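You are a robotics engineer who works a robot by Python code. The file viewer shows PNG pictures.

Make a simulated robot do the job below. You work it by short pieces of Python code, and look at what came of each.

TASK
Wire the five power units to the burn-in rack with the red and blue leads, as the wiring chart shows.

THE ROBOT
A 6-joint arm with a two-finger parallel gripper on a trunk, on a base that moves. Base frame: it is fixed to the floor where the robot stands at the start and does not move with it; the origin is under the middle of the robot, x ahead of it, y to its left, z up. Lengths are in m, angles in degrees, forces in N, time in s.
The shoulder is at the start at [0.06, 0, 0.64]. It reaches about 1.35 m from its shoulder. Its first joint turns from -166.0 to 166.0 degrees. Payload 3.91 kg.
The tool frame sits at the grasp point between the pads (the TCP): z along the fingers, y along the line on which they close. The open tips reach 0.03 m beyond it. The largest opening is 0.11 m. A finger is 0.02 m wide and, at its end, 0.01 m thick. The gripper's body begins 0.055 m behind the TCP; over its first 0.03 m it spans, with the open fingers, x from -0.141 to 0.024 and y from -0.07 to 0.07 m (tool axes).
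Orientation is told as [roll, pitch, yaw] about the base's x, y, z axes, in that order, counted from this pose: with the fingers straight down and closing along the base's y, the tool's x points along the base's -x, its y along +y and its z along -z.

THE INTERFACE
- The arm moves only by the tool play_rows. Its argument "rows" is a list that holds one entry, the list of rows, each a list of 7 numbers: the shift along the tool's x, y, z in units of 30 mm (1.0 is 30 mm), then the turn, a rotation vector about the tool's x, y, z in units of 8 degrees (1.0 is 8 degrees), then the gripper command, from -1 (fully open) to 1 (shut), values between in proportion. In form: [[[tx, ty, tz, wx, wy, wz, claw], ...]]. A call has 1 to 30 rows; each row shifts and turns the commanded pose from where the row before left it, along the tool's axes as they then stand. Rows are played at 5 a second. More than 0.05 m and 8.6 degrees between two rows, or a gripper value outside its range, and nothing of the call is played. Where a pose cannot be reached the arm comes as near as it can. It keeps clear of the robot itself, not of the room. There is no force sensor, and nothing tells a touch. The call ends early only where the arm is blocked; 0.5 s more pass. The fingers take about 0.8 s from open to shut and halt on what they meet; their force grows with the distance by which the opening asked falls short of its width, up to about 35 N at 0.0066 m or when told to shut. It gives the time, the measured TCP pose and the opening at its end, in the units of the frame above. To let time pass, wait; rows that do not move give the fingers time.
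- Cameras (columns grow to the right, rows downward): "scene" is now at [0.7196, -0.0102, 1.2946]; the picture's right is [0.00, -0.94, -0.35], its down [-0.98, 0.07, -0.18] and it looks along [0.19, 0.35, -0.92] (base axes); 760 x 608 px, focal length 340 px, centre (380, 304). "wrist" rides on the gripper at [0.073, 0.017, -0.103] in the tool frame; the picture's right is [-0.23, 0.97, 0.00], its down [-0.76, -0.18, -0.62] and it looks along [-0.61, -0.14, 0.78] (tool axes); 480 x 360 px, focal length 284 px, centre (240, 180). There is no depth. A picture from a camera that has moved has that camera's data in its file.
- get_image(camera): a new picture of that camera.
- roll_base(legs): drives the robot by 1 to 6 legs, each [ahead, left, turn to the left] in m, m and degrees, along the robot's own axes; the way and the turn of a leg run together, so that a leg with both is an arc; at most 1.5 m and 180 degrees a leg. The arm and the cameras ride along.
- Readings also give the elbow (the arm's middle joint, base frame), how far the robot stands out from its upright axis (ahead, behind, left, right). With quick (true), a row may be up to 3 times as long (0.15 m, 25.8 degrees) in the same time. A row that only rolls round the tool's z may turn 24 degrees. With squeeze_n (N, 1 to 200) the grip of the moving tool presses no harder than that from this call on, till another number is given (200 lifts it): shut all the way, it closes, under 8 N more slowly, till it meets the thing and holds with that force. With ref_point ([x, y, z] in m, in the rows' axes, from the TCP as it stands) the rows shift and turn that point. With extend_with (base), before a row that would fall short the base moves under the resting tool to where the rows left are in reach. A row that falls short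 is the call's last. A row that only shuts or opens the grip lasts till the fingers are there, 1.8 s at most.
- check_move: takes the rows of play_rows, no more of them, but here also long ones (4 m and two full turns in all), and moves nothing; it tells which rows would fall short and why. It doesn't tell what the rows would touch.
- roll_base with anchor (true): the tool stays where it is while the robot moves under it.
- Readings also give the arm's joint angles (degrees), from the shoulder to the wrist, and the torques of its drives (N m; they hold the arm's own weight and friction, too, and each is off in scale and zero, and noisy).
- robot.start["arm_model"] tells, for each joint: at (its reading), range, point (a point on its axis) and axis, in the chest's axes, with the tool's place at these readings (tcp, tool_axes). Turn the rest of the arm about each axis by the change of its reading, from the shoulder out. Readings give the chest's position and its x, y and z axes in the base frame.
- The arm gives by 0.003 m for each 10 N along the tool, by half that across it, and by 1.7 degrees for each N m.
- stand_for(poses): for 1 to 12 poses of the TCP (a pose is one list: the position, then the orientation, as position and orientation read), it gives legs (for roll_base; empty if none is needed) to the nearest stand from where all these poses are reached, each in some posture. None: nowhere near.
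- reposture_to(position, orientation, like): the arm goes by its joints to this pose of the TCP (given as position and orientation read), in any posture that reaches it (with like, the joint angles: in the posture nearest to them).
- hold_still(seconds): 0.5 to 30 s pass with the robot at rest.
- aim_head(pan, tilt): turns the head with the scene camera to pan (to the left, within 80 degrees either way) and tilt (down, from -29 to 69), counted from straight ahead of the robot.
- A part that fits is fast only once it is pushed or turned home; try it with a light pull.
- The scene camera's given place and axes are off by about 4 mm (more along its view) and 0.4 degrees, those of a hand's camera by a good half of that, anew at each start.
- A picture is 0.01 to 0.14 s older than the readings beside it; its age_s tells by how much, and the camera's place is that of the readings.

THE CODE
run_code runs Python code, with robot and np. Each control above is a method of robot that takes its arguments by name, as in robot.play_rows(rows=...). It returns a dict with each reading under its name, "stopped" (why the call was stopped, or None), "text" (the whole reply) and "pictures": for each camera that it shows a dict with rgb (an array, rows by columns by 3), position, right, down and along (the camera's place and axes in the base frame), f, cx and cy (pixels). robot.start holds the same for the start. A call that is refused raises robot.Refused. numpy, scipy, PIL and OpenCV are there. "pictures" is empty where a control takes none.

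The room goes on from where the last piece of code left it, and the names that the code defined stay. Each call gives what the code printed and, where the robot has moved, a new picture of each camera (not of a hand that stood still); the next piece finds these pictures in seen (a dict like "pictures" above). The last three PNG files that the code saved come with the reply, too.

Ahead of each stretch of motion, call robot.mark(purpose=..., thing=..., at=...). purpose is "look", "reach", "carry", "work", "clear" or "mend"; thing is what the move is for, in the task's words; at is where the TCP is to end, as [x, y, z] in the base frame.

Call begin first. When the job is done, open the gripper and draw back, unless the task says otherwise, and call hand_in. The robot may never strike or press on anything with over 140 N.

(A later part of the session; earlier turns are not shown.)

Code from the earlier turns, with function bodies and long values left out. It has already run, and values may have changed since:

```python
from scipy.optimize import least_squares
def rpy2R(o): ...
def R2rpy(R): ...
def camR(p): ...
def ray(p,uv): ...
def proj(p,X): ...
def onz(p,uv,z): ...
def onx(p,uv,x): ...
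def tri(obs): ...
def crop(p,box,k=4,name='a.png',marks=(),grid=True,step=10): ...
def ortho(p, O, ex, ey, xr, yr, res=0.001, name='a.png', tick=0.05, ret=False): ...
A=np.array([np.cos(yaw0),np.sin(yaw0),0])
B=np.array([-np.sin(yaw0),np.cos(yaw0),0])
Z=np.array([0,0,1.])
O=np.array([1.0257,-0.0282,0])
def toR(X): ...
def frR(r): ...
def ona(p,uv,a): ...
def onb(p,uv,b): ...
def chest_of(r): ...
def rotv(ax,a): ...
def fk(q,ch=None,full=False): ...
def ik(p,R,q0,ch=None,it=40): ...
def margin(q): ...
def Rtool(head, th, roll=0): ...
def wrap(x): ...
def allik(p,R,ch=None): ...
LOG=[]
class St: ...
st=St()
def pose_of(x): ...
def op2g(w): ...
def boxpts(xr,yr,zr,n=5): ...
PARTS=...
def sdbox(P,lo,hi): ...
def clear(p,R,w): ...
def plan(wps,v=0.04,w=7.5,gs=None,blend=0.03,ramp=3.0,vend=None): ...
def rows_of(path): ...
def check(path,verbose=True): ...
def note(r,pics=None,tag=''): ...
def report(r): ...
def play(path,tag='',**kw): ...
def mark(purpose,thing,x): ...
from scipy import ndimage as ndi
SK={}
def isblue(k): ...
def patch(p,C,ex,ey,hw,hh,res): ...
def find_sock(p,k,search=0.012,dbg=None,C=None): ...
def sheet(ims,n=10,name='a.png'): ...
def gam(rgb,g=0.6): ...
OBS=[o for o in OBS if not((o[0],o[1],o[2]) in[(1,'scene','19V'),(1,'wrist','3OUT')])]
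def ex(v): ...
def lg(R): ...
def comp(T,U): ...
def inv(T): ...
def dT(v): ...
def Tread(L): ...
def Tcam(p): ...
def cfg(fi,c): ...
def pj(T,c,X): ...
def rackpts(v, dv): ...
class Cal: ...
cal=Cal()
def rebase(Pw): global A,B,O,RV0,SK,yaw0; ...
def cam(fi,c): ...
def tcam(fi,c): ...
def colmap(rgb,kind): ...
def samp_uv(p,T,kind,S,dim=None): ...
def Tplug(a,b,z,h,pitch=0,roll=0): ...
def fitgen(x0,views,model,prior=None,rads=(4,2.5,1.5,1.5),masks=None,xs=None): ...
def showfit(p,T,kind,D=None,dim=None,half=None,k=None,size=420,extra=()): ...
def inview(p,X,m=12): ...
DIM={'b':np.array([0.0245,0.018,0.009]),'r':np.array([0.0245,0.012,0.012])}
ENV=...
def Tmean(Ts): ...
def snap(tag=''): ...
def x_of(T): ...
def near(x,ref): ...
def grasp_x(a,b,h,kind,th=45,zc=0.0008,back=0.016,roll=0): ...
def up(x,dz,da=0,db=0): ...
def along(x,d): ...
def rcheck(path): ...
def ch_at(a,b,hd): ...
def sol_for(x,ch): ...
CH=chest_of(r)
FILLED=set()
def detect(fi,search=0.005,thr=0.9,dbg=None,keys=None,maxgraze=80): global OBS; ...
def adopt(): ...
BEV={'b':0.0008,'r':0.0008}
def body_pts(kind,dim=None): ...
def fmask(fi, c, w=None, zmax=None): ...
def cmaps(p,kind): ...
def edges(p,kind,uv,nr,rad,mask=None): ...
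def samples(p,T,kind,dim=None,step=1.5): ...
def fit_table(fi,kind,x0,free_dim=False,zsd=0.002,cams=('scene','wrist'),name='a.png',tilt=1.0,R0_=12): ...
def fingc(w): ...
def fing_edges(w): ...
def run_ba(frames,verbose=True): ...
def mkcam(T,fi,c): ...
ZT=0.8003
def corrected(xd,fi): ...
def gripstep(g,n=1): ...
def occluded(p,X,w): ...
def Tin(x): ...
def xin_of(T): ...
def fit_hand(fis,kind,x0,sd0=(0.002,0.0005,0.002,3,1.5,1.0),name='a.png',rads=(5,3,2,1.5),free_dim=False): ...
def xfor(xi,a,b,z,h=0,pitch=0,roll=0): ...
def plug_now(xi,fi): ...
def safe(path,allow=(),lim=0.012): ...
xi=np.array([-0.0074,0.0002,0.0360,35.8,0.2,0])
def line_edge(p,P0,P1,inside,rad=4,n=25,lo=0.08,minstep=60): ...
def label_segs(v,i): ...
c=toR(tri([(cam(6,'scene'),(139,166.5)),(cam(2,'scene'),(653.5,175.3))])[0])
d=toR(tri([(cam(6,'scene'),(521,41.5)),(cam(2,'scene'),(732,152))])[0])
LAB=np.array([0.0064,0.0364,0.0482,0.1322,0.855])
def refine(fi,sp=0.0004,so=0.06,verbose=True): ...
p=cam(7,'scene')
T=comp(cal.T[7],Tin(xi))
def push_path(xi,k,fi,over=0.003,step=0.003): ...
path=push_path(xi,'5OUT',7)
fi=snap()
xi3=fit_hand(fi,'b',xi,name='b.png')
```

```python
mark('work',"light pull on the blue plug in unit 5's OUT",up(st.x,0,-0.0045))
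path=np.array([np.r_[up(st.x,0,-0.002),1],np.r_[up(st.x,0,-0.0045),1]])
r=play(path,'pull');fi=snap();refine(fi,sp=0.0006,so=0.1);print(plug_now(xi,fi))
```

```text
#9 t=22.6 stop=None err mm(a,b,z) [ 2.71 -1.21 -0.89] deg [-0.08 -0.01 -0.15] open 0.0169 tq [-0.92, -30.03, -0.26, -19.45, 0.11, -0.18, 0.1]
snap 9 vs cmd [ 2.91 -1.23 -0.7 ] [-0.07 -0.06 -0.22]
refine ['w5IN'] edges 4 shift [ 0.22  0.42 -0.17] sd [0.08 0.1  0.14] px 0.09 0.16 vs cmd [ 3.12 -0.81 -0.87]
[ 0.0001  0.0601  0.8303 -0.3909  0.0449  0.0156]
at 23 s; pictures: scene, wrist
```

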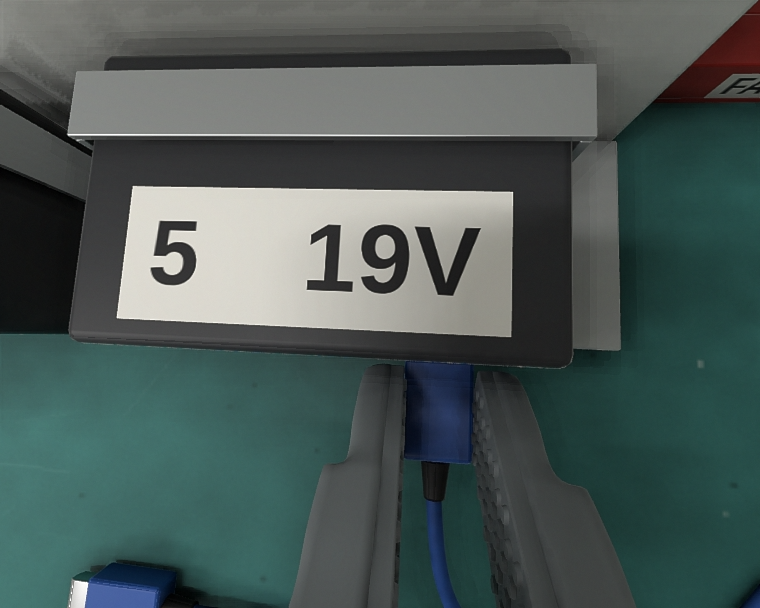

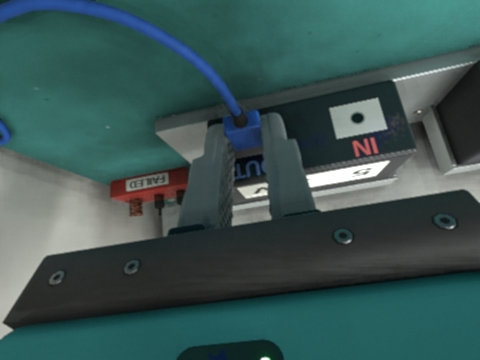

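```python
sph=np.array([[np.cos(a)*np.cos(b),np.sin(a)*np.cos(b),np.sin(b)] for a in np.linspace(0,6.28,13) for b in np.linspace(-1.57,1.57,7)])
PARTS['wrist']=np.vstack([np.array([[0.05*np.cos(t),0.05*np.sin(t),z] for t in np.linspace(0,6.28,13) for z in np.linspace(-0.2,-0.1,4)]),0.068*sph+[0,0,-0.205]])
ENV['units']=((0,0.036,0.7),(0.08,0.745,0.858));ENV['table']=((-0.365,-0.11,0.7),(0.4,1.5,0.8003))
ENV['chart']=((0.105,0.17,0.99),(0.3,0.61,1.4))
def fmt(cl): return {k:round(float(d),4) for k,d in cl.items() if d<0.025}
def check(path,verbose=True):
    q=st.q.copy();mm=1e9;dq=0;cl={};j5=1e9;Q=[]
    for x in path:
        p,R=pose_of(x);q2,ok=ik(p,R,q)
        if not ok: print('IK fail',x);mm=-9
        dq=max(dq,np.abs(q2-q).max());q=q2;mm=min(mm,margin(q));j5=min(j5,abs(q[4]));Q.append(q)
        for k,d in clear(p,R,max(0.012,(1-x[6])*0.055)).items(): cl[k]=min(cl.get(k,9),d)
    st.Q=np.array(Q)
    if verbose: print('rows',len(path),'jm %.1f'%mm,'dq %.1f'%dq,'j5min %.0f'%j5,'q',np.round(q).astype(int),fmt(cl))
    return mm,dq,cl
OFF=np.array([0.0015,-0.0003,-0.0007,0,0,0])   # true minus commanded, typical
def openg(kind): return op2g(0.033 if kind=='b' else 0.028)
def leave_and_reach(pl,kind,th,thing,via=(),hover=0.025,rel=None,lift=0.04,blend=None,run=True,go=None,back=0.018):
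    """open, draw back up along the fingers, and go on to the hover pose over plug pl=(a,b,heading)"""
    g1=openg(kind) if go is None else go;rel=rel if rel is not None else op2g(st.r['opening']+0.013)
    xg=grasp_x(pl[0],pl[1],pl[2],kind,th,back=back)-OFF;xp=up(xg,hover);x0=st.x.copy();g0=st.g
    w1=up(along(x0,-0.02),lift-0.015,-0.005)
    st.g=rel
    try: path=plan([w1]+list(via)+[up(xp,0.025),xp],gs=[rel]+[g1]*(len(via)+2),blend=blend or [0.025]+[0.12]*len(via)+[0.03])
    finally: st.g=g0
    safe(path,allow=('fing-units','fing-rack'))
    if not run: return path
    mark('clear','let go of the seated plug',w1)
    if g0>rel+0.1: play(gripstep(rel),'open')
    mark('reach',thing,xg)
    play(path,'pre');return snap()
pl=(-0.0905,0.172,89)
fi=leave_and_reach(pl,'b',40,'blue lead for unit 3 (first plug)',via=[[-0.11,0.11,0.91,45,38,0]])
x1=fit_table(fi,'b',pl)
```

```text
rows 17 jm 32.9 dq 11.5 j5min 31 q [   1   11  105   38   81 -121] {'fing-units': 0.0066}
#10 t=23.2 stop=None err mm(a,b,z) [ 1.51 -0.06 -0.89] deg [-0.16 -0.01 -0.21] open 0.0299 tq [0.24, -29.39, -0.11, -20.24, 0.18, -0.8, 0.01]
#11 t=27.0 stop=None err mm(a,b,z) [ 1.39 -0.81 -0.83] deg [ 0.3   0.07 -0.07] open 0.0328 tq [-0.64, -35.41, -0.31, -18.72, 0.74, 0.42, 0.12]
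snap 11 vs cmd [ 1.18 -1.04 -1.38] [ 0.28  0.06 -0.13]
plug a,b,z [-0.0893  0.1724  0.8043] h,pitch,roll [88.1 -0.7  0. ] dim  sd [0.03 0.04 0.08] [0.11 0.36 0.46] e 0.10 [158, 70]
at 27 s; pictures: scene, wrist, a.png
```

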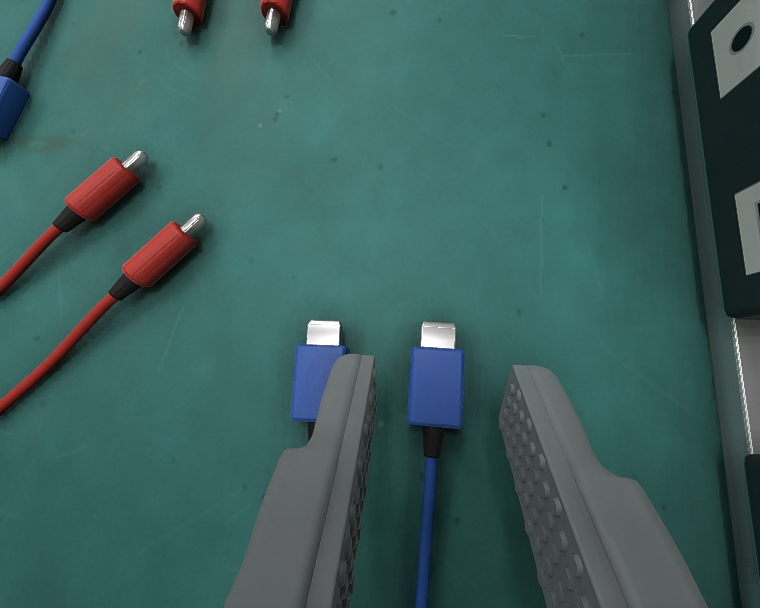

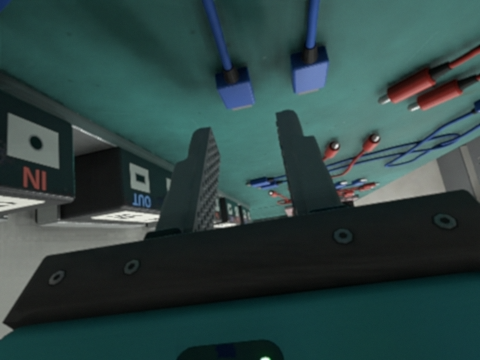

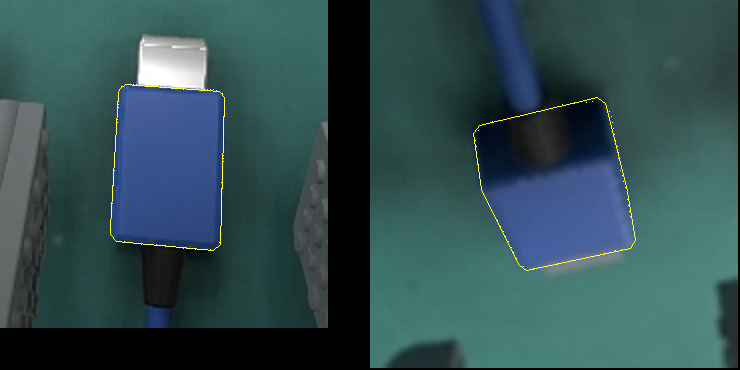

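```python
def grasp(x1,kind,th,fi,back=0.018,zc=0.0008):
    H=DIM[kind][2]/2;zt=0.5*(x1[2]-H+ZT)
    xg=corrected(near(grasp_x(x1[0],x1[1],x1[3],kind,th,zc=zt-ZT+zc,back=back),st.x[3]),fi)
    path=plan([xg],v=0.013,ramp=1.5);path=np.vstack([path,np.r_[xg,st.g],np.r_[xg,1.0]]);safe(path,allow=('fing-table',))
    r=play(path,'grasp');f2=snap()
    xi0=xin_of(comp(inv(cal.T[f2]),Tplug(x1[0],x1[1],x1[2],x1[3])));xi0[3]=x_of(cal.T[f2])[4];xi0[1]=0;xi0[4:]=0
    xi=fit_hand(f2,kind,xi0,sd0=(0.002,0.0005,0.002,0.05,1.0,0.2),name='b.png')
    print('expected',np.round(xi0[:3]*1e3,1))
    if abs(r['opening']-DIM[kind][1]+0.0012)>0.0015 or np.abs(xi[:3]-xi0[:3]).max()>0.003: raise RuntimeError('odd grasp')
    return xi
GAP=0.0135
def carry(xi,k,via,thing,blend=None,run=True,v=0.04,w=7.5,pre=0.03,allow=()):
    sk=SK[k];W=[xfor(xi,*p) for p in via]
    W+=[xfor(xi,sk[0]-GAP-pre,sk[1],sk[2]+0.001)-OFF,xfor(xi,sk[0]-GAP,sk[1],sk[2])-OFF]
    path=plan(W,blend=blend or [0.025]+[0.12]*(len(via)-1)+[0.025],v=v,w=w,ramp=3.5);safe(path,allow=('fing-table',)+tuple(allow))
    if not run: return path
    d=np.diff(st.Q[:,0]);d=d[np.abs(d)>0.03];st.j1dir=np.sign(d[-1])
    mark('carry',thing,xfor(xi,*sk));play(path,'mouth');fi=snap();refine(fi)
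    print('plug vs socket',np.round((plug_now(xi,fi)[:3]-sk)*1e3,2),np.round(plug_now(xi,fi)[3:],1),'j1dir',st.j1dir)
    return fi
xi=grasp(x1,'b',40,fi)
fi=carry(xi,'3OUT',[(-0.087,0.19,0.835,86),(-0.065,0.33,0.84,25)],"blue plug to unit 3's OUT")
xi2=fit_hand(fi,'b',xi,sd0=(0.002,0.0005,0.002,0.05,1.0,0.2))
```

```text
rows 6 jm 34.1 dq 1.0 j5min 79 q [   1   12  107   38   79 -122] {'body-units': 0.0232, 'fing-table': 0.0011}
#12 t=28.6 stop=None err mm(a,b,z) [-0.82 -1.19  0.79] deg [0.08 0.15 0.08] open 0.0168 tq [0.25, -35.94, -0.29, -18.59, 0.67, 0.51, 0.07]
snap 12 vs cmd [-0.03 -1.13  0.27] [0.08 0.15 0.05]
in hand mm [-6.91  0.36 38.77] tilt,yaw,roll [39.8  0.6 -0.1] sd [0.04 0.04 0.05] [0.05 0.12 0.21] e 0.18 [150, 51] 
expected [-5.8  0.  39.9]
rows 17 jm 25.8 dq 24.4 j5min 22 q [-31   1 117 -21  24  29] {'body-units': 0.0235, 'fing-table': 0.0059, 'fing-units': 0.0181}
#13 t=33.0 stop=None err mm(a,b,z) [ 1.63 -1.03 -0.42] deg [-0.02  0.09  0.3 ] open 0.0168 tq [0.02, -27.06, -0.06, -20.25, -0.22, -0.89, 0.1]
snap 13 vs cmd [ 1.5  -1.   -0.72] [-0.02  0.06  0.3 ]
refine ['w4OUT', 'w4IN', 'w3IN'] edges 4 shift [-0.08  0.55 -0.42] sd [0.08 0.1  0.09] px 0.3 0.34 vs cmd [ 1.42 -0.45 -1.13]
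plug vs socket [-13.62  -0.06  -0.48] [ 0.2 -0.1 -0.1] j1dir 1.0
in hand mm [-6.75  0.54 38.68] tilt,yaw,roll [39.8  1.  -0. ] sd [0.05 0.04 0.06] [0.05 0.12 0.2 ] e 0.21 [149, 47]
at 33 s; pictures: scene, wrist, b.png, a.png
```

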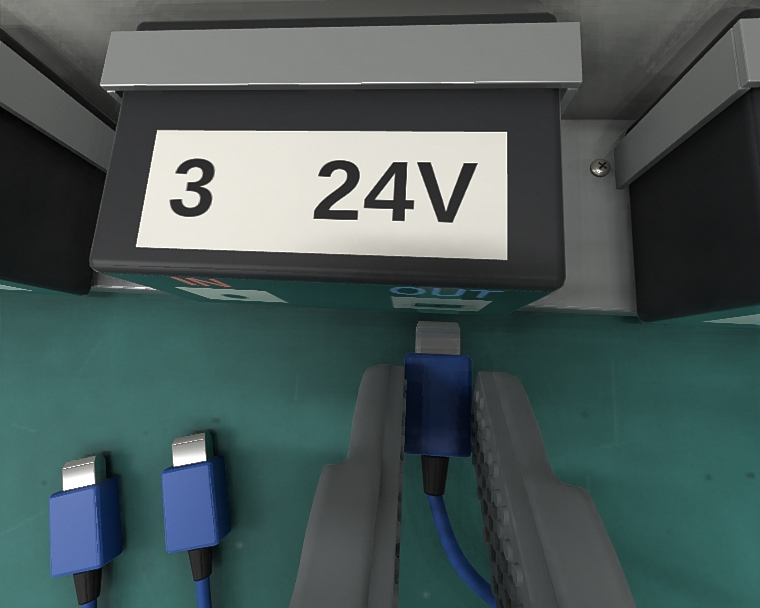

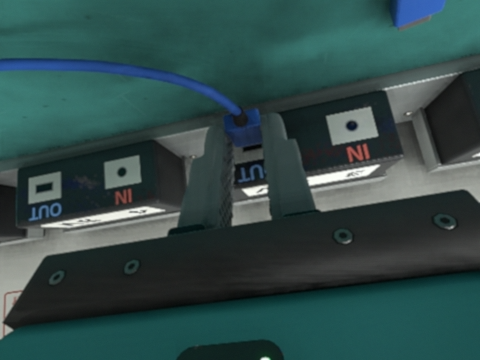

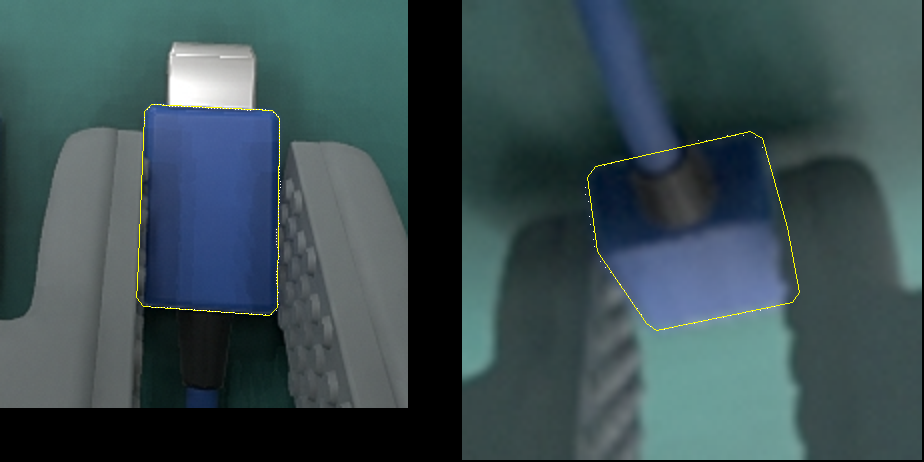

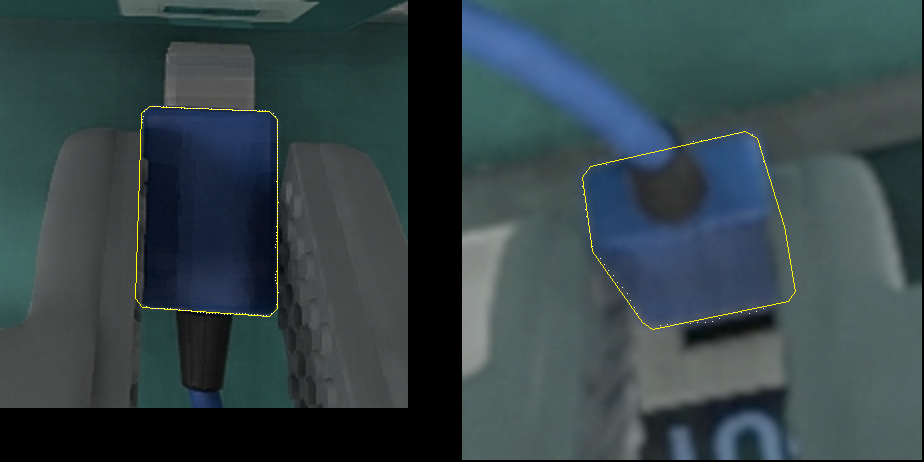

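```python
def push(xi,k,fi,thing,over=0.003,step=0.003,pull=0.0013):
    sk=SK[k];now=plug_now(xi,fi);a0=now[0]-sk[0]
    aa=np.r_[a0+0.0005,a0+0.002,np.linspace(a0+0.002,over,int(np.ceil((over-a0-0.002)/step))+1)[1:],over,0.0005,-pull]
    P=np.array([np.r_[corrected(xfor(xi,sk[0]+a,sk[1],sk[2]),fi),1.0] for a in aa])
    # first joint's slack: if it must turn back before the nose enters, add the lost motion
    q0=ik(st.p,st.R,st.q)[0];q1=ik(*pose_of(corrected(xfor(xi,sk[0]-0.008,sk[1],sk[2]),fi)),q0)[0];d=q1[0]-q0[0]
    if d*st.j1dir<-0.02:
        rad=np.linalg.norm((st.p-CH[0])[:2]);P[:,1]+=st.j1dir*np.radians(0.10)*rad;print('j1 slack added',st.j1dir)
    safe(P,allow=('fing-table','fing-units','fing-rack'),lim=0.006)
    mark('work',thing,P[-3]);r=play(P,'push');f=snap();FILLED.add(k);refine(f,sp=0.0006,so=0.1)
    print('seat',np.round((plug_now(xi,f)[:3]-sk)*1e3,2),np.round(plug_now(xi,f)[3:],1))
    return f
def cmp_hand(f0,f1,name='a.png'):
    ims=[np.array(crop(gam(LOG[f]['pics']['scene']['rgb'],0.75),(385,305,495,505),3,None,step=20)) for f in(f0,f1)]+[np.array(crop(gam(LOG[f]['pics']['wrist']['rgb'],0.7),(210,95,275,180),6,None,step=20)) for f in(f0,f1)]
    sheet(ims,4,name)
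f=push(xi2,'3OUT',fi,"push the blue plug into unit 3's OUT");cmp_hand(fi,f)
```

```text
j1 slack added 1.0
rows 10 jm 30.1 dq 2.4 j5min 24 q [-31   2 116 -22  24  31] {'fing-units': 0.0011}
#14 t=35.3 stop=None err mm(a,b,z) [ 1.67 -0.81 -0.39] deg [-0.12  0.16 -0.08] open 0.0168 tq [-2.31, -28.99, -0.28, -19.52, 0.0, -0.63, -0.02]
snap 14 vs cmd [ 2.13 -1.18 -0.67] [-0.13  0.13 -0.14]
refine ['w4OUT', 'w4IN', 'w3IN'] edges 4 shift [ 0.68  0.6  -0.35] sd [0.07 0.09 0.1 ] px 0.14 0.15 vs cmd [ 2.81 -0.59 -1.02]
seat [0.05 0.78 0.07] [-0.4 -0.1 -0.1]
at 35 s; pictures: scene, wrist, a.png
```

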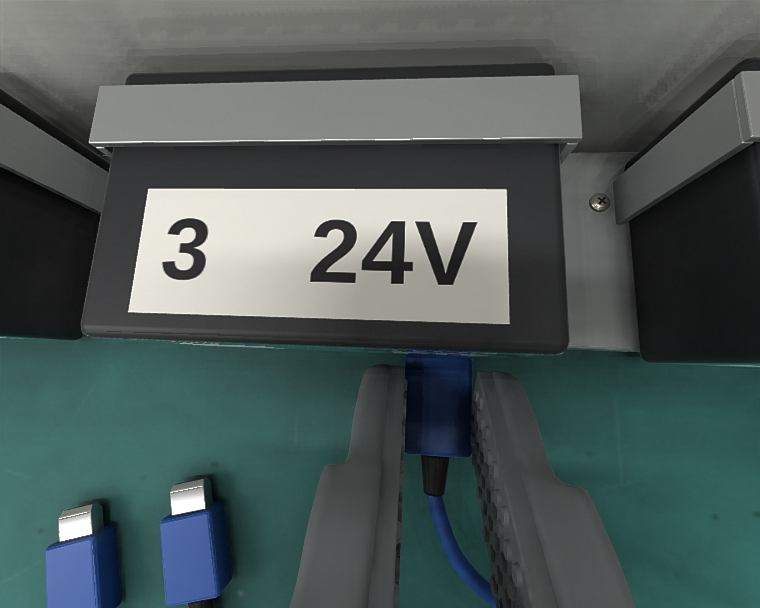

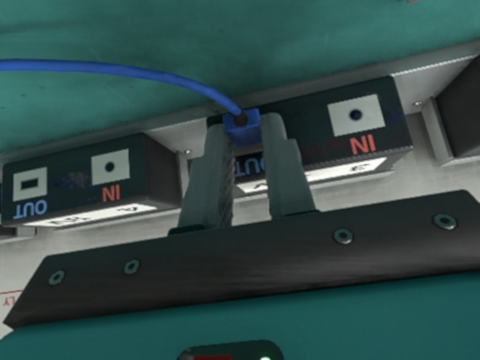

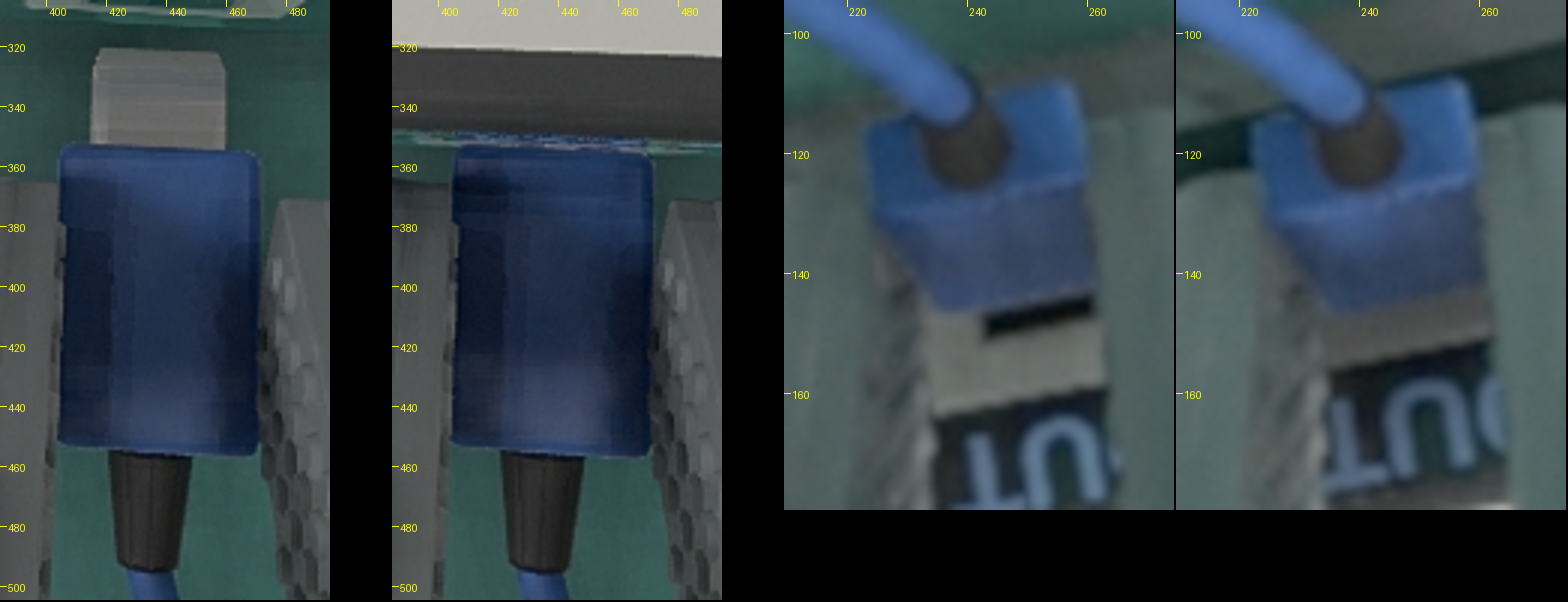

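```python
import inspect
SL=0.045
def push(xi,k,fi,thing,over=0.003,step=0.003,pull=0.0013):
    sk=SK[k];now=plug_now(xi,fi);a0=now[0]-sk[0]
    aa=np.r_[a0+0.0005,a0+0.002,np.linspace(a0+0.002,over,int(np.ceil((over-a0-0.002)/step))+1)[1:],over,0.0005,-pull]
    P=np.array([np.r_[corrected(xfor(xi,sk[0]+a,sk[1],sk[2]),fi),1.0] for a in aa])
    q0=ik(st.p,st.R,st.q)[0];q1=ik(*pose_of(corrected(xfor(xi,sk[0]-0.008,sk[1],sk[2]),fi)),q0)[0];d=q1[0]-q0[0]
    if d*st.j1dir<-0.02:
        rad=np.linalg.norm((st.p-CH[0])[:2]);P[:,1]+=st.j1dir*np.radians(min(SL,abs(d)))*rad;print('j1 slack added',st.j1dir,round(d,3))
    safe(P,allow=('fing-table','fing-units','fing-rack'),lim=0.006)
    mark('work',thing,P[-3]);r=play(P,'push');f=snap();FILLED.add(k);refine(f,sp=0.0006,so=0.1)
    print('seat',np.round((plug_now(xi,f)[:3]-sk)*1e3,2),np.round(plug_now(xi,f)[3:],1))
    return f
pl=(-0.189,0.2134,47)
fi=leave_and_reach(pl,'r',40,'red lead for unit 5 (first plug)',via=[[-0.15,0.28,0.90,18,40,0]])
x1=fit_table(fi,'r',pl,True)
x2=fit_table(fi,'r',(-0.2184,0.2406,47),True,name='b.png')
```

```text
rows 12 jm 18.8 dq 23.1 j5min 25 q [  0 -10 128  47  53 -92] {'fing-units': 0.0078}
#15 t=36.0 stop=None err mm(a,b,z) [ 1.58 -0.15 -1.29] deg [-0.19  0.07 -0.04] open 0.0298 tq [-0.14, -27.25, -0.23, -19.62, -0.23, -0.92, 0.08]
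#16 t=39.5 stop=None err mm(a,b,z) [ 2.07 -1.21 -1.13] deg [-0.05 -0.06 -0.4 ] open 0.0273 tq [-0.57, -13.73, -0.29, -19.47, 0.6, -0.06, 0.13]
snap 16 vs cmd [ 2.69 -0.46 -0.33] [ 0.05 -0.03 -0.28]
plug a,b,z [-0.1874  0.214   0.8064] h,pitch,roll [47.1  1.3  0. ] dim [26.1 11.8 12.   0.9] sd [0.04 0.04 0.12] [0.12 0.6  0.01] e 0.11 [148, 59]
plug a,b,z [-0.2166  0.2413  0.8066] h,pitch,roll [46.6  1.3  0. ] dim [26.1 11.6 12.   0.9] sd [0.06 0.05 0.11] [0.27 0.74 0.01] e 0.15 [117, 62]
at 39 s; pictures: scene, wrist, a.png, b.png
```

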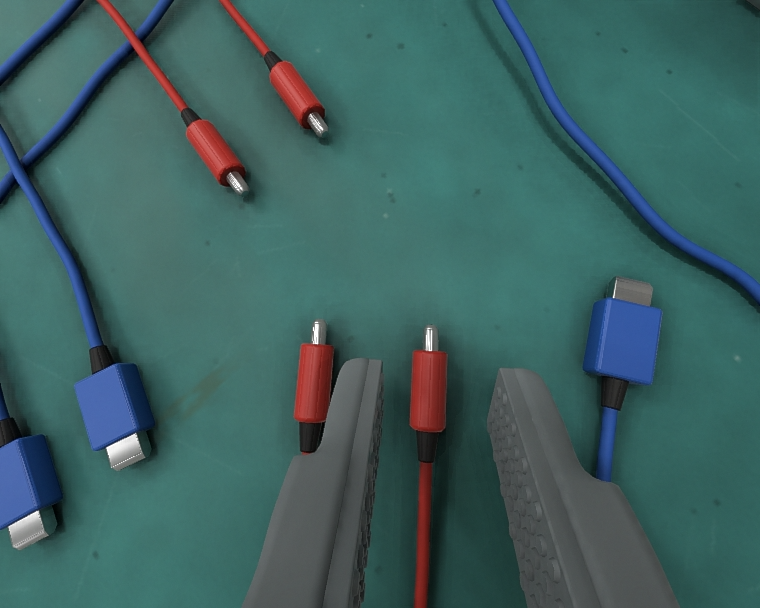

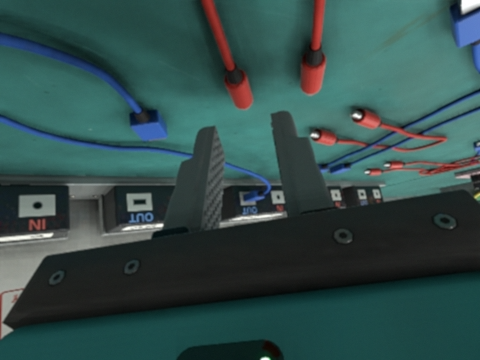

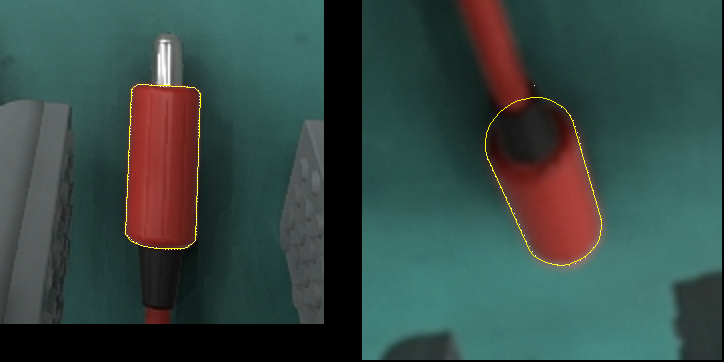

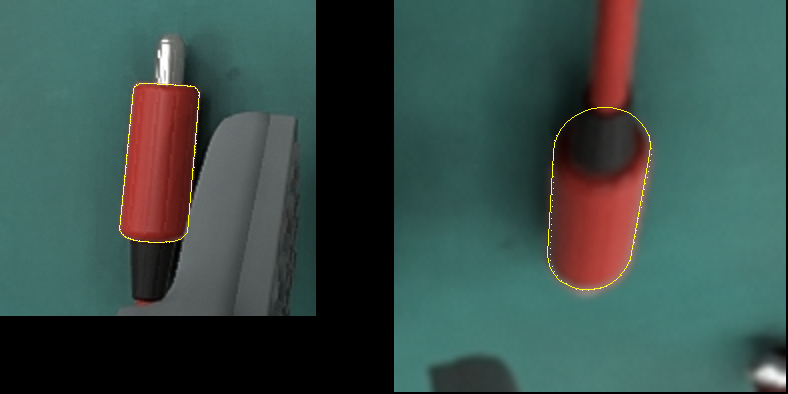

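```python
DIM['r']=np.array([0.026,0.0118,0.0118]);BEV['r']=0.0009
p=cam(fi,'scene');print('Bh2',toR(onz(p,(627,305),0.808)),toR(onz(p,(617,380),0.808)))
xi=grasp(x1,'r',40,fi)
fi=carry(xi,'5IN',[(-0.18,0.205,0.85,42),(-0.12,0.11,0.855,5)],"red plug to unit 5's IN")
xi2=fit_hand(fi,'r',xi,sd0=(0.002,0.0005,0.002,2,1.5,0.2))
```

```text
Bh2 [-0.1265  0.1832  0.808 ] [-0.147  0.168  0.808]
rows 6 jm 17.0 dq 1.1 j5min 51 q [  0  -8 130  49  51 -95] {'fing-table': 0.0007}
#17 t=41.1 stop=None err mm(a,b,z) [ 1.36  0.23 -0.37] deg [ 0.08  0.15 -0.05] open 0.0105 tq [-0.2, -15.3, -0.25, -19.04, 0.62, 0.15, 0.11]
snap 17 vs cmd [ 1.8  -0.48 -0.72] [ 0.12  0.13 -0.06]
in hand mm [-8.19  0.06 37.24] tilt,yaw,roll [39.9 -0.  -0. ] sd [0.06 0.04 0.07] [0.05 0.15 0.01] e 0.25 [121, 40] 
expected [-8.4  0.  37.5]
rows 13 jm 17.4 dq 12.0 j5min 23 q [ -6   1 117  20  23 -28] {'fing-table': 0.0057, 'fing-units': 0.0182}
#18 t=44.2 stop=None err mm(a,b,z) [ 0.95 -1.04 -0.94] deg [-0.08  0.14 -0.03] open 0.0105 tq [-0.27, -26.16, -0.21, -20.4, 0.12, -0.99, 0.02]
snap 18 vs cmd [ 0.48 -1.2  -0.63] [-0.01  0.11 -0.03]
refine ['w4OUT'] edges 5 shift [0.11 0.22 0.32] sd [0.1  0.1  0.14] px 0.08 0.18 vs cmd [ 0.59 -0.98 -0.31]
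plug vs socket [-14.45  -0.69   0.34] [-0.  -0.1  0. ] j1dir -1.0
in hand mm [-8.28  0.04 37.09] tilt,yaw,roll [38.7 -0.2 -0. ] sd [0.12 0.04 0.12] [0.49 0.15 0.01] e 0.21 [125, 41]
at 44 s; pictures: scene, wrist, b.png, a.png
```

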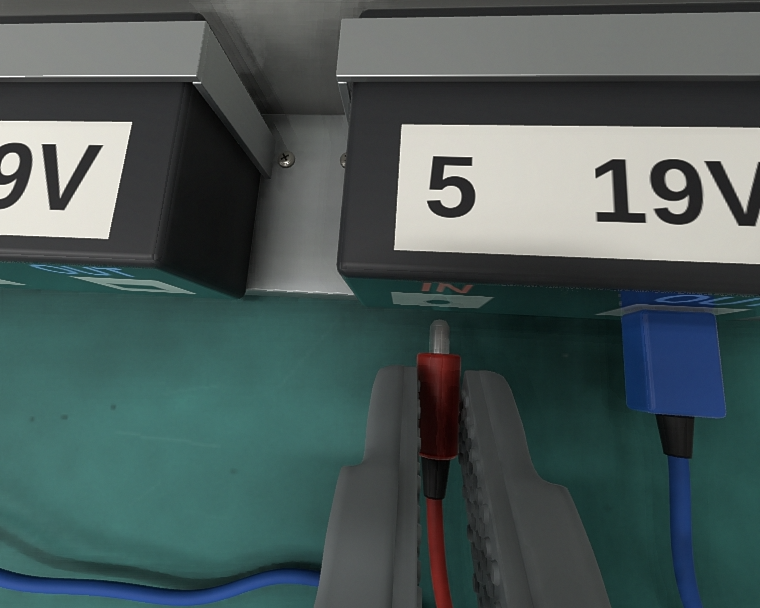

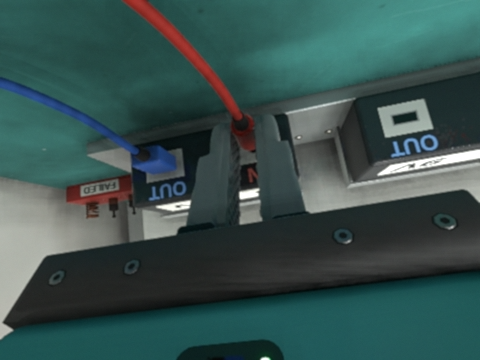

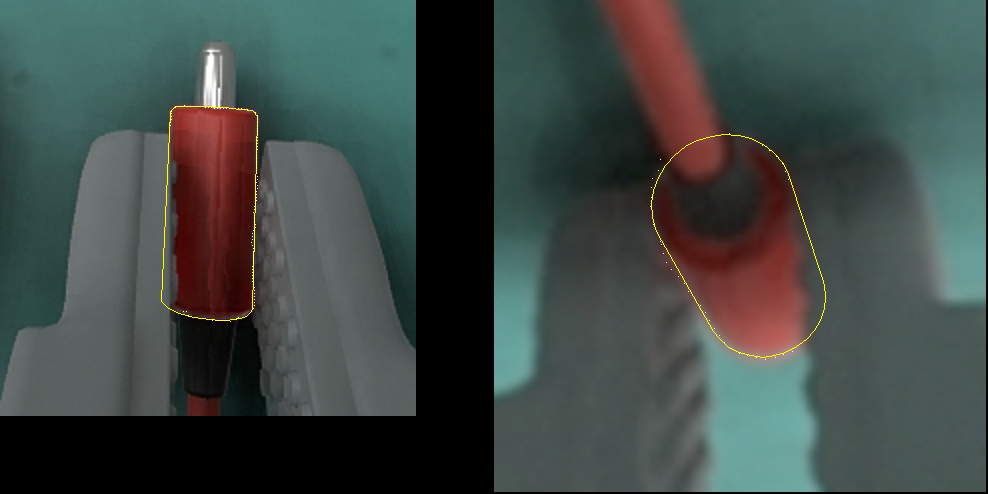

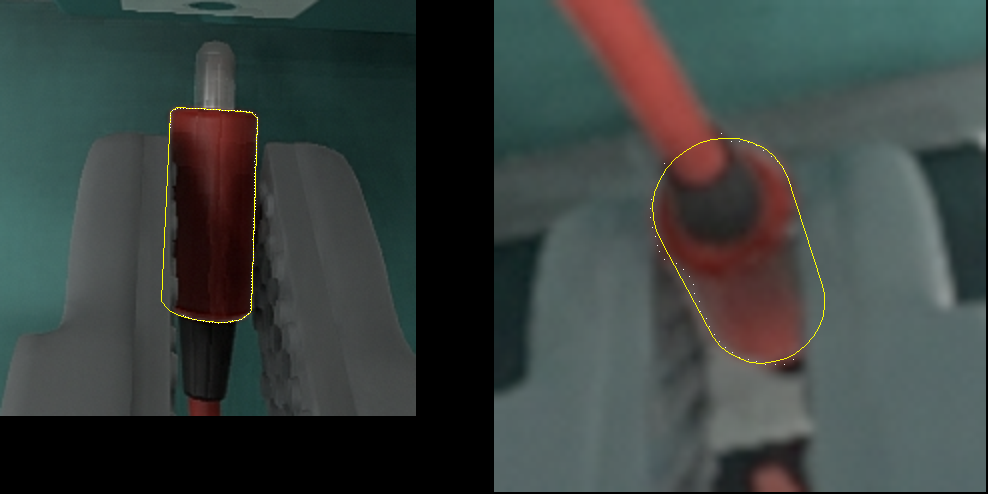

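```python
def blendxi(xi,xi2):
    x=xi2.copy();x[3]=0.5*(xi[3]+xi2[3]);x[4]*=0.6;x[5]=0;return x
xb=blendxi(xi,xi2)
f=push(xb,'5IN',fi,"push the red plug into unit 5's IN");cmp_hand(fi,f)
```

```text
rows 11 jm 29.9 dq 0.6 j5min 24 q [ -7   3 116  19  24 -27] {'fing-table': 0.0239, 'fing-units': 0.0006}
#19 t=46.5 stop=None err mm(a,b,z) [ 2.91 -1.01  0.61] deg [-0.07  0.34 -0.03] open 0.0105 tq [0.19, -27.44, 0.11, -20.58, 0.09, -1.34, 0.1]
snap 19 vs cmd [ 2.57 -1.26 -0.06] [-0.05  0.28 -0.08]
refine ['w4OUT'] edges 4 shift [-0.27  0.4  -0.04] sd [0.1  0.12 0.17] px 0.12 0.22 vs cmd [ 2.3  -0.86 -0.1 ]
seat [0.34 0.08 0.12] [-0.1 -0.2 -0. ]
at 47 s; pictures: scene, wrist, a.png
```

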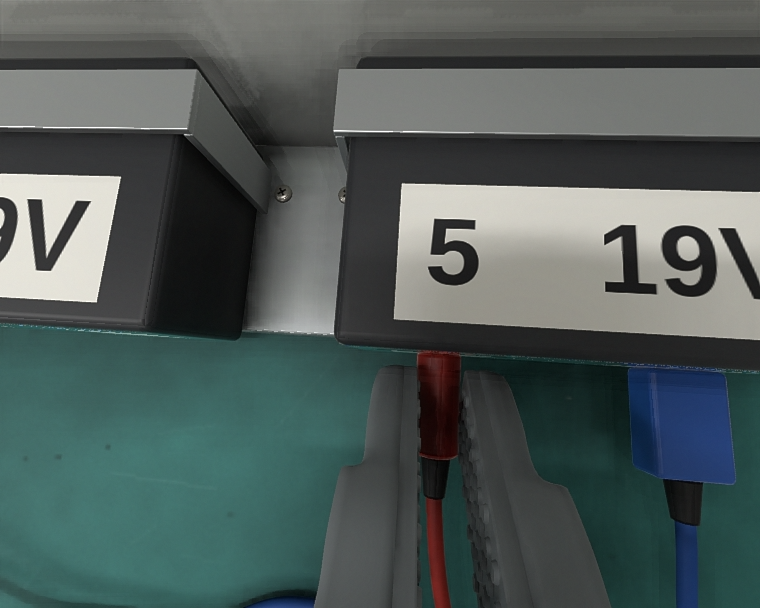

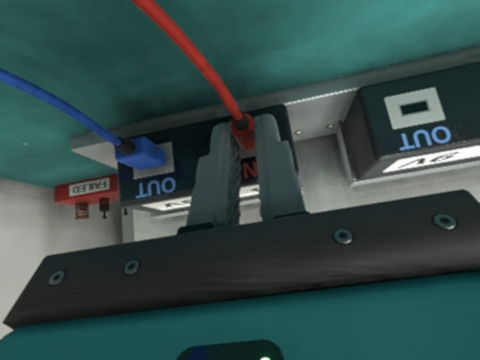

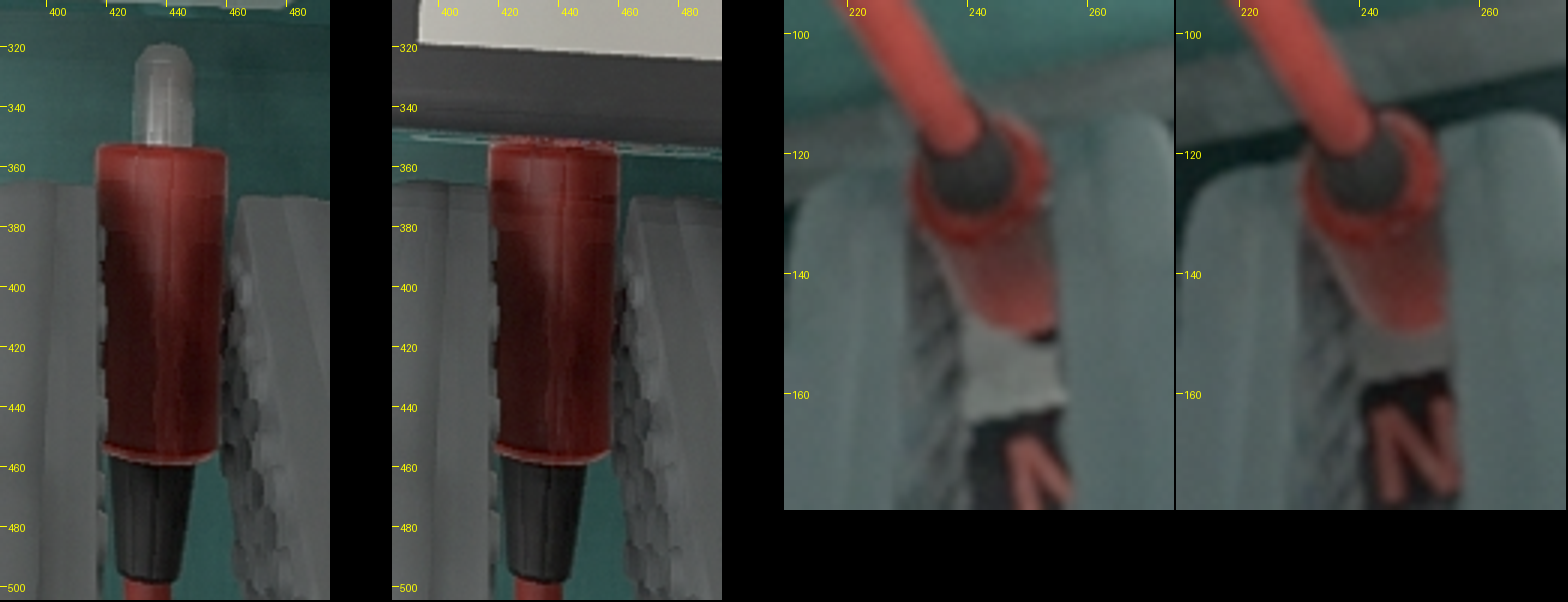

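```python
pl=(-0.1265,0.183,36)
fi=leave_and_reach(pl,'b',40,'blue lead of unit 3 (second plug)')
def look(fi,z=0.805,box=(-0.45,0.12,-0.4,0.05),name='c.png',res=0.0006,c='scene'):
    return ortho(cam(fi,c),O+z*Z,-B,A,box[:2],box[2:],res,name,0.02)
x1=fit_table(fi,'b',pl)
```

```text
rows 9 jm 22.6 dq 14.1 j5min 25 q [ -1  -6 124  47  45 -83] {'fing-units': 0.0076}
#20 t=47.1 stop=None err mm(a,b,z) [ 2.81 -1.3   0.21] deg [0.01 0.24 0.03] open 0.0235 tq [-0.01, -28.29, -0.24, -19.95, -0.02, -1.0, 0.08]
#21 t=49.4 stop=None err mm(a,b,z) [ 0.04 -0.99  0.07] deg [0.   0.13 0.13] open 0.0332 tq [-0.42, -18.3, -0.23, -19.31, 0.49, -0.21, 0.12]
snap 21 vs cmd [ 0.21 -0.69 -0.01] [0.09 0.12 0.09]
plug a,b,z [-0.1259  0.1833  0.8049] h,pitch,roll [32.9 -0.7 -0.1] dim  sd [0.04 0.03 0.08] [0.12 0.37 0.3 ] e 0.12 [160, 71]
at 49 s; pictures: scene, wrist, a.png
```

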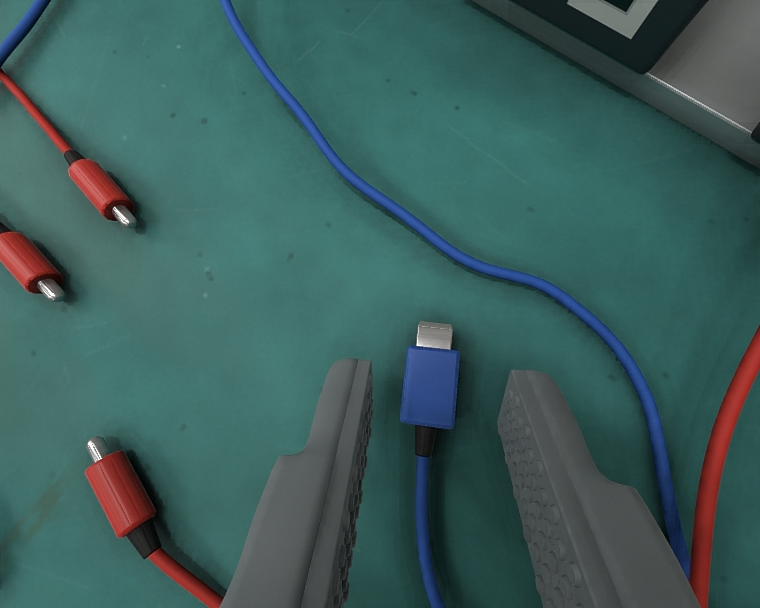

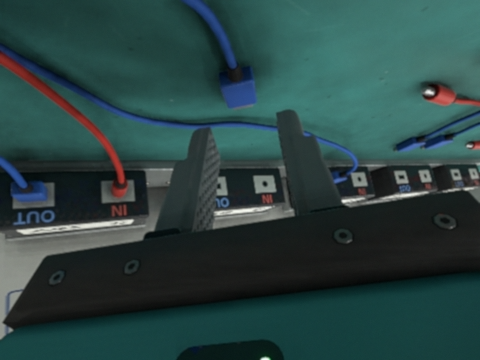

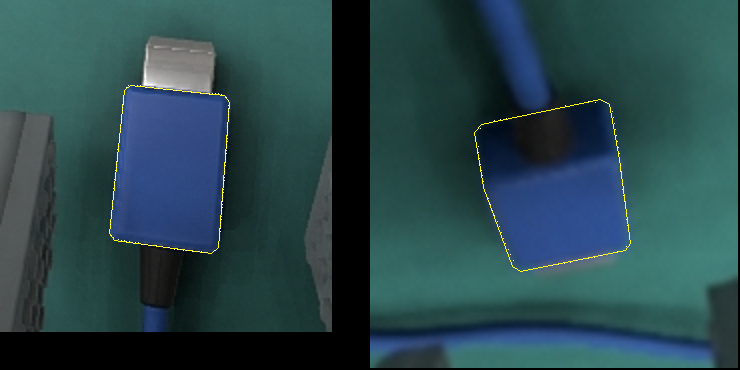

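```python
xi=grasp(x1,'b',40,fi)
fi=carry(xi,'24V',[(-0.115,0.19,0.85,30),(-0.06,0.19,0.94,5)],"unit 3's blue plug to the 24V load",v=0.03)
xi2=fit_hand(fi,'b',xi,sd0=(0.002,0.0005,0.002,0.05,1.0,0.2))
```

```text
rows 6 jm 20.3 dq 1.7 j5min 41 q [ -2  -5 127  49  41 -83] {'fing-table': 0.0001}
#22 t=51.2 stop=None err mm(a,b,z) [ 1.74 -1.62 -0.94] deg [-0.02  0.29  0.01] open 0.0167 tq [-0.5, -19.55, 0.04, -18.89, 0.47, -0.22, 0.07]
snap 22 vs cmd [ 1.39 -1.49 -0.73] [ 0.02  0.27 -0.01]
in hand mm [-7.18  0.3  37.6 ] tilt,yaw,roll [39.8  0.4  0. ] sd [0.04 0.04 0.05] [0.05 0.13 0.19] e 0.23 [153, 50] 
expected [-7.   0.  37.4]
rows 15 jm 20.6 dq 13.2 j5min 35 q [ -3   6 100  17  36 -26] {'head-rack': 0.023, 'fing-table': 0.004, 'fing-rack': 0.0173}
#23 t=54.7 stop=None err mm(a,b,z) [ 2.14 -2.32 -0.18] deg [-0.15  0.24  0.19] open 0.0167 tq [0.18, -33.1, -0.16, -21.42, 0.23, -1.03, 0.01]
snap 23 vs cmd [ 2.02 -1.75 -0.32] [-0.18  0.14  0.14]
refine ['wS5'] edges 3 shift [ 0.19  0.37 -0.26] sd [0.2  0.13 0.14] px 0.09 0.18 vs cmd [ 2.21 -1.38 -0.58]
plug vs socket [-12.84  -1.08   0.06] [ 0.1 -0.1 -0.2] j1dir -1.0
in hand mm [-7.19  0.53 37.53] tilt,yaw,roll [39.8  0.8  0. ] sd [0.06 0.04 0.07] [0.05 0.12 0.2 ] e 0.23 [153, 48]
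at 55 s; pictures: scene, wrist, b.png, a.png
```

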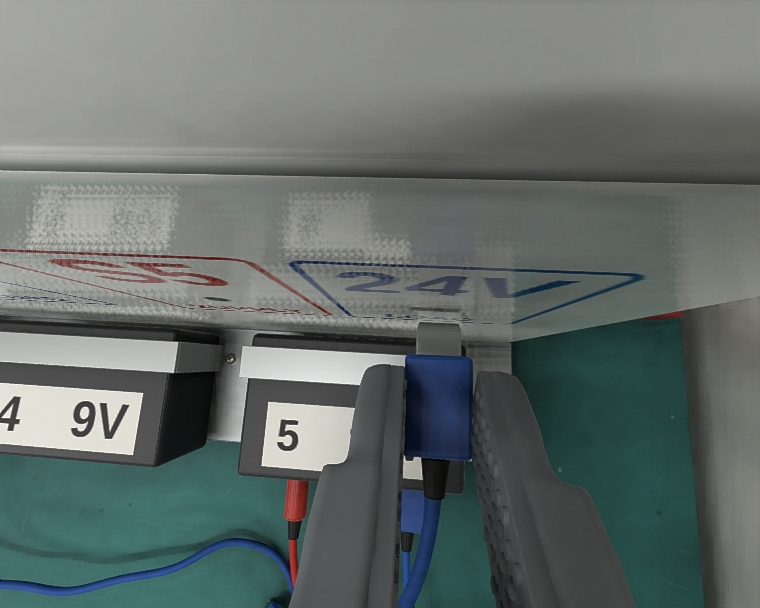

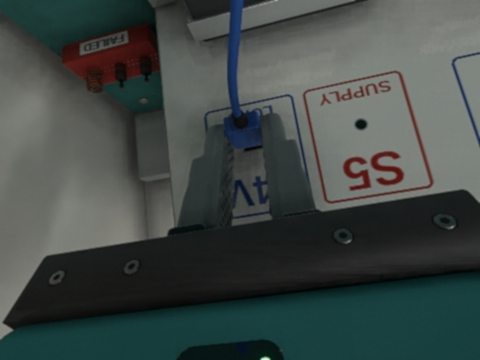

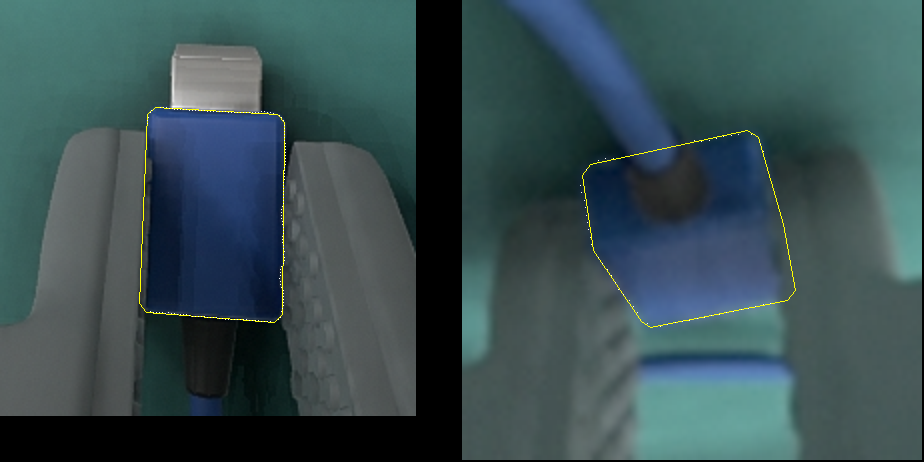

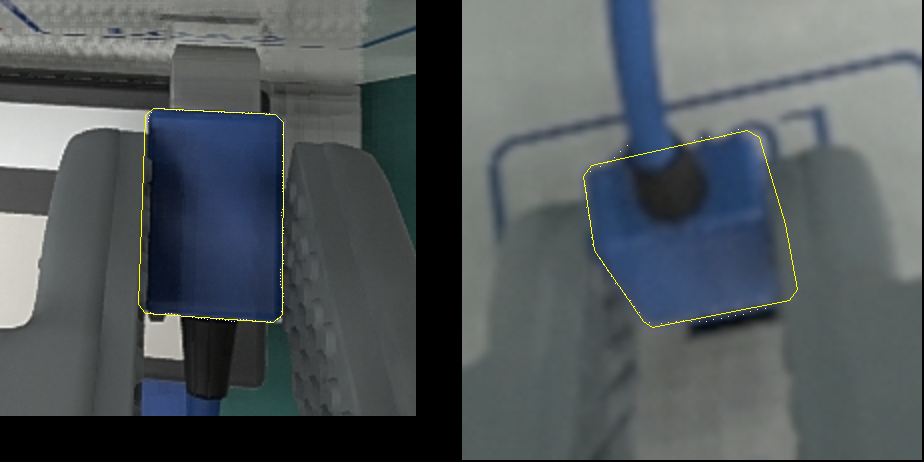

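```python
def blendxi(xi,xi2):
    x=xi2.copy();x[3]=0.5*(xi[3]+xi2[3]);x[1]-=0.0002*(abs(xi2[3]-xi[3])<0.2);x[4]*=0.5;x[5]=0;return x
xb=blendxi(xi,xi2)
f=push(xb,'24V',fi,"push unit 3's blue plug into the 24V load");cmp_hand(fi,f)
```

```text
rows 10 jm 46.7 dq 0.6 j5min 36 q [ -3   7  99  17  36 -25] {'head-rack': 0.0199, 'fing-rack': 0.0014}
#24 t=57.4 stop=None err mm(a,b,z) [ 1.21 -1.68  1.1 ] deg [-0.04 -0.15 -0.06] open 0.0167 tq [-0.59, -35.18, 0.19, -18.46, 0.17, 0.29, 0.05]
snap 24 vs cmd [ 2.19 -1.11  0.01] [-0.01 -0.22 -0.02]
refine ['wS5'] edges 2 shift [ 0.6  -0.26 -0.67] sd [0.3  0.14 0.17] px 0.02 0.2 vs cmd [ 2.79 -1.37 -0.66]
seat [-0.57 -0.02  0.11] [-0.2  0.4  0.1]
at 57 s; pictures: scene, wrist, a.png
```

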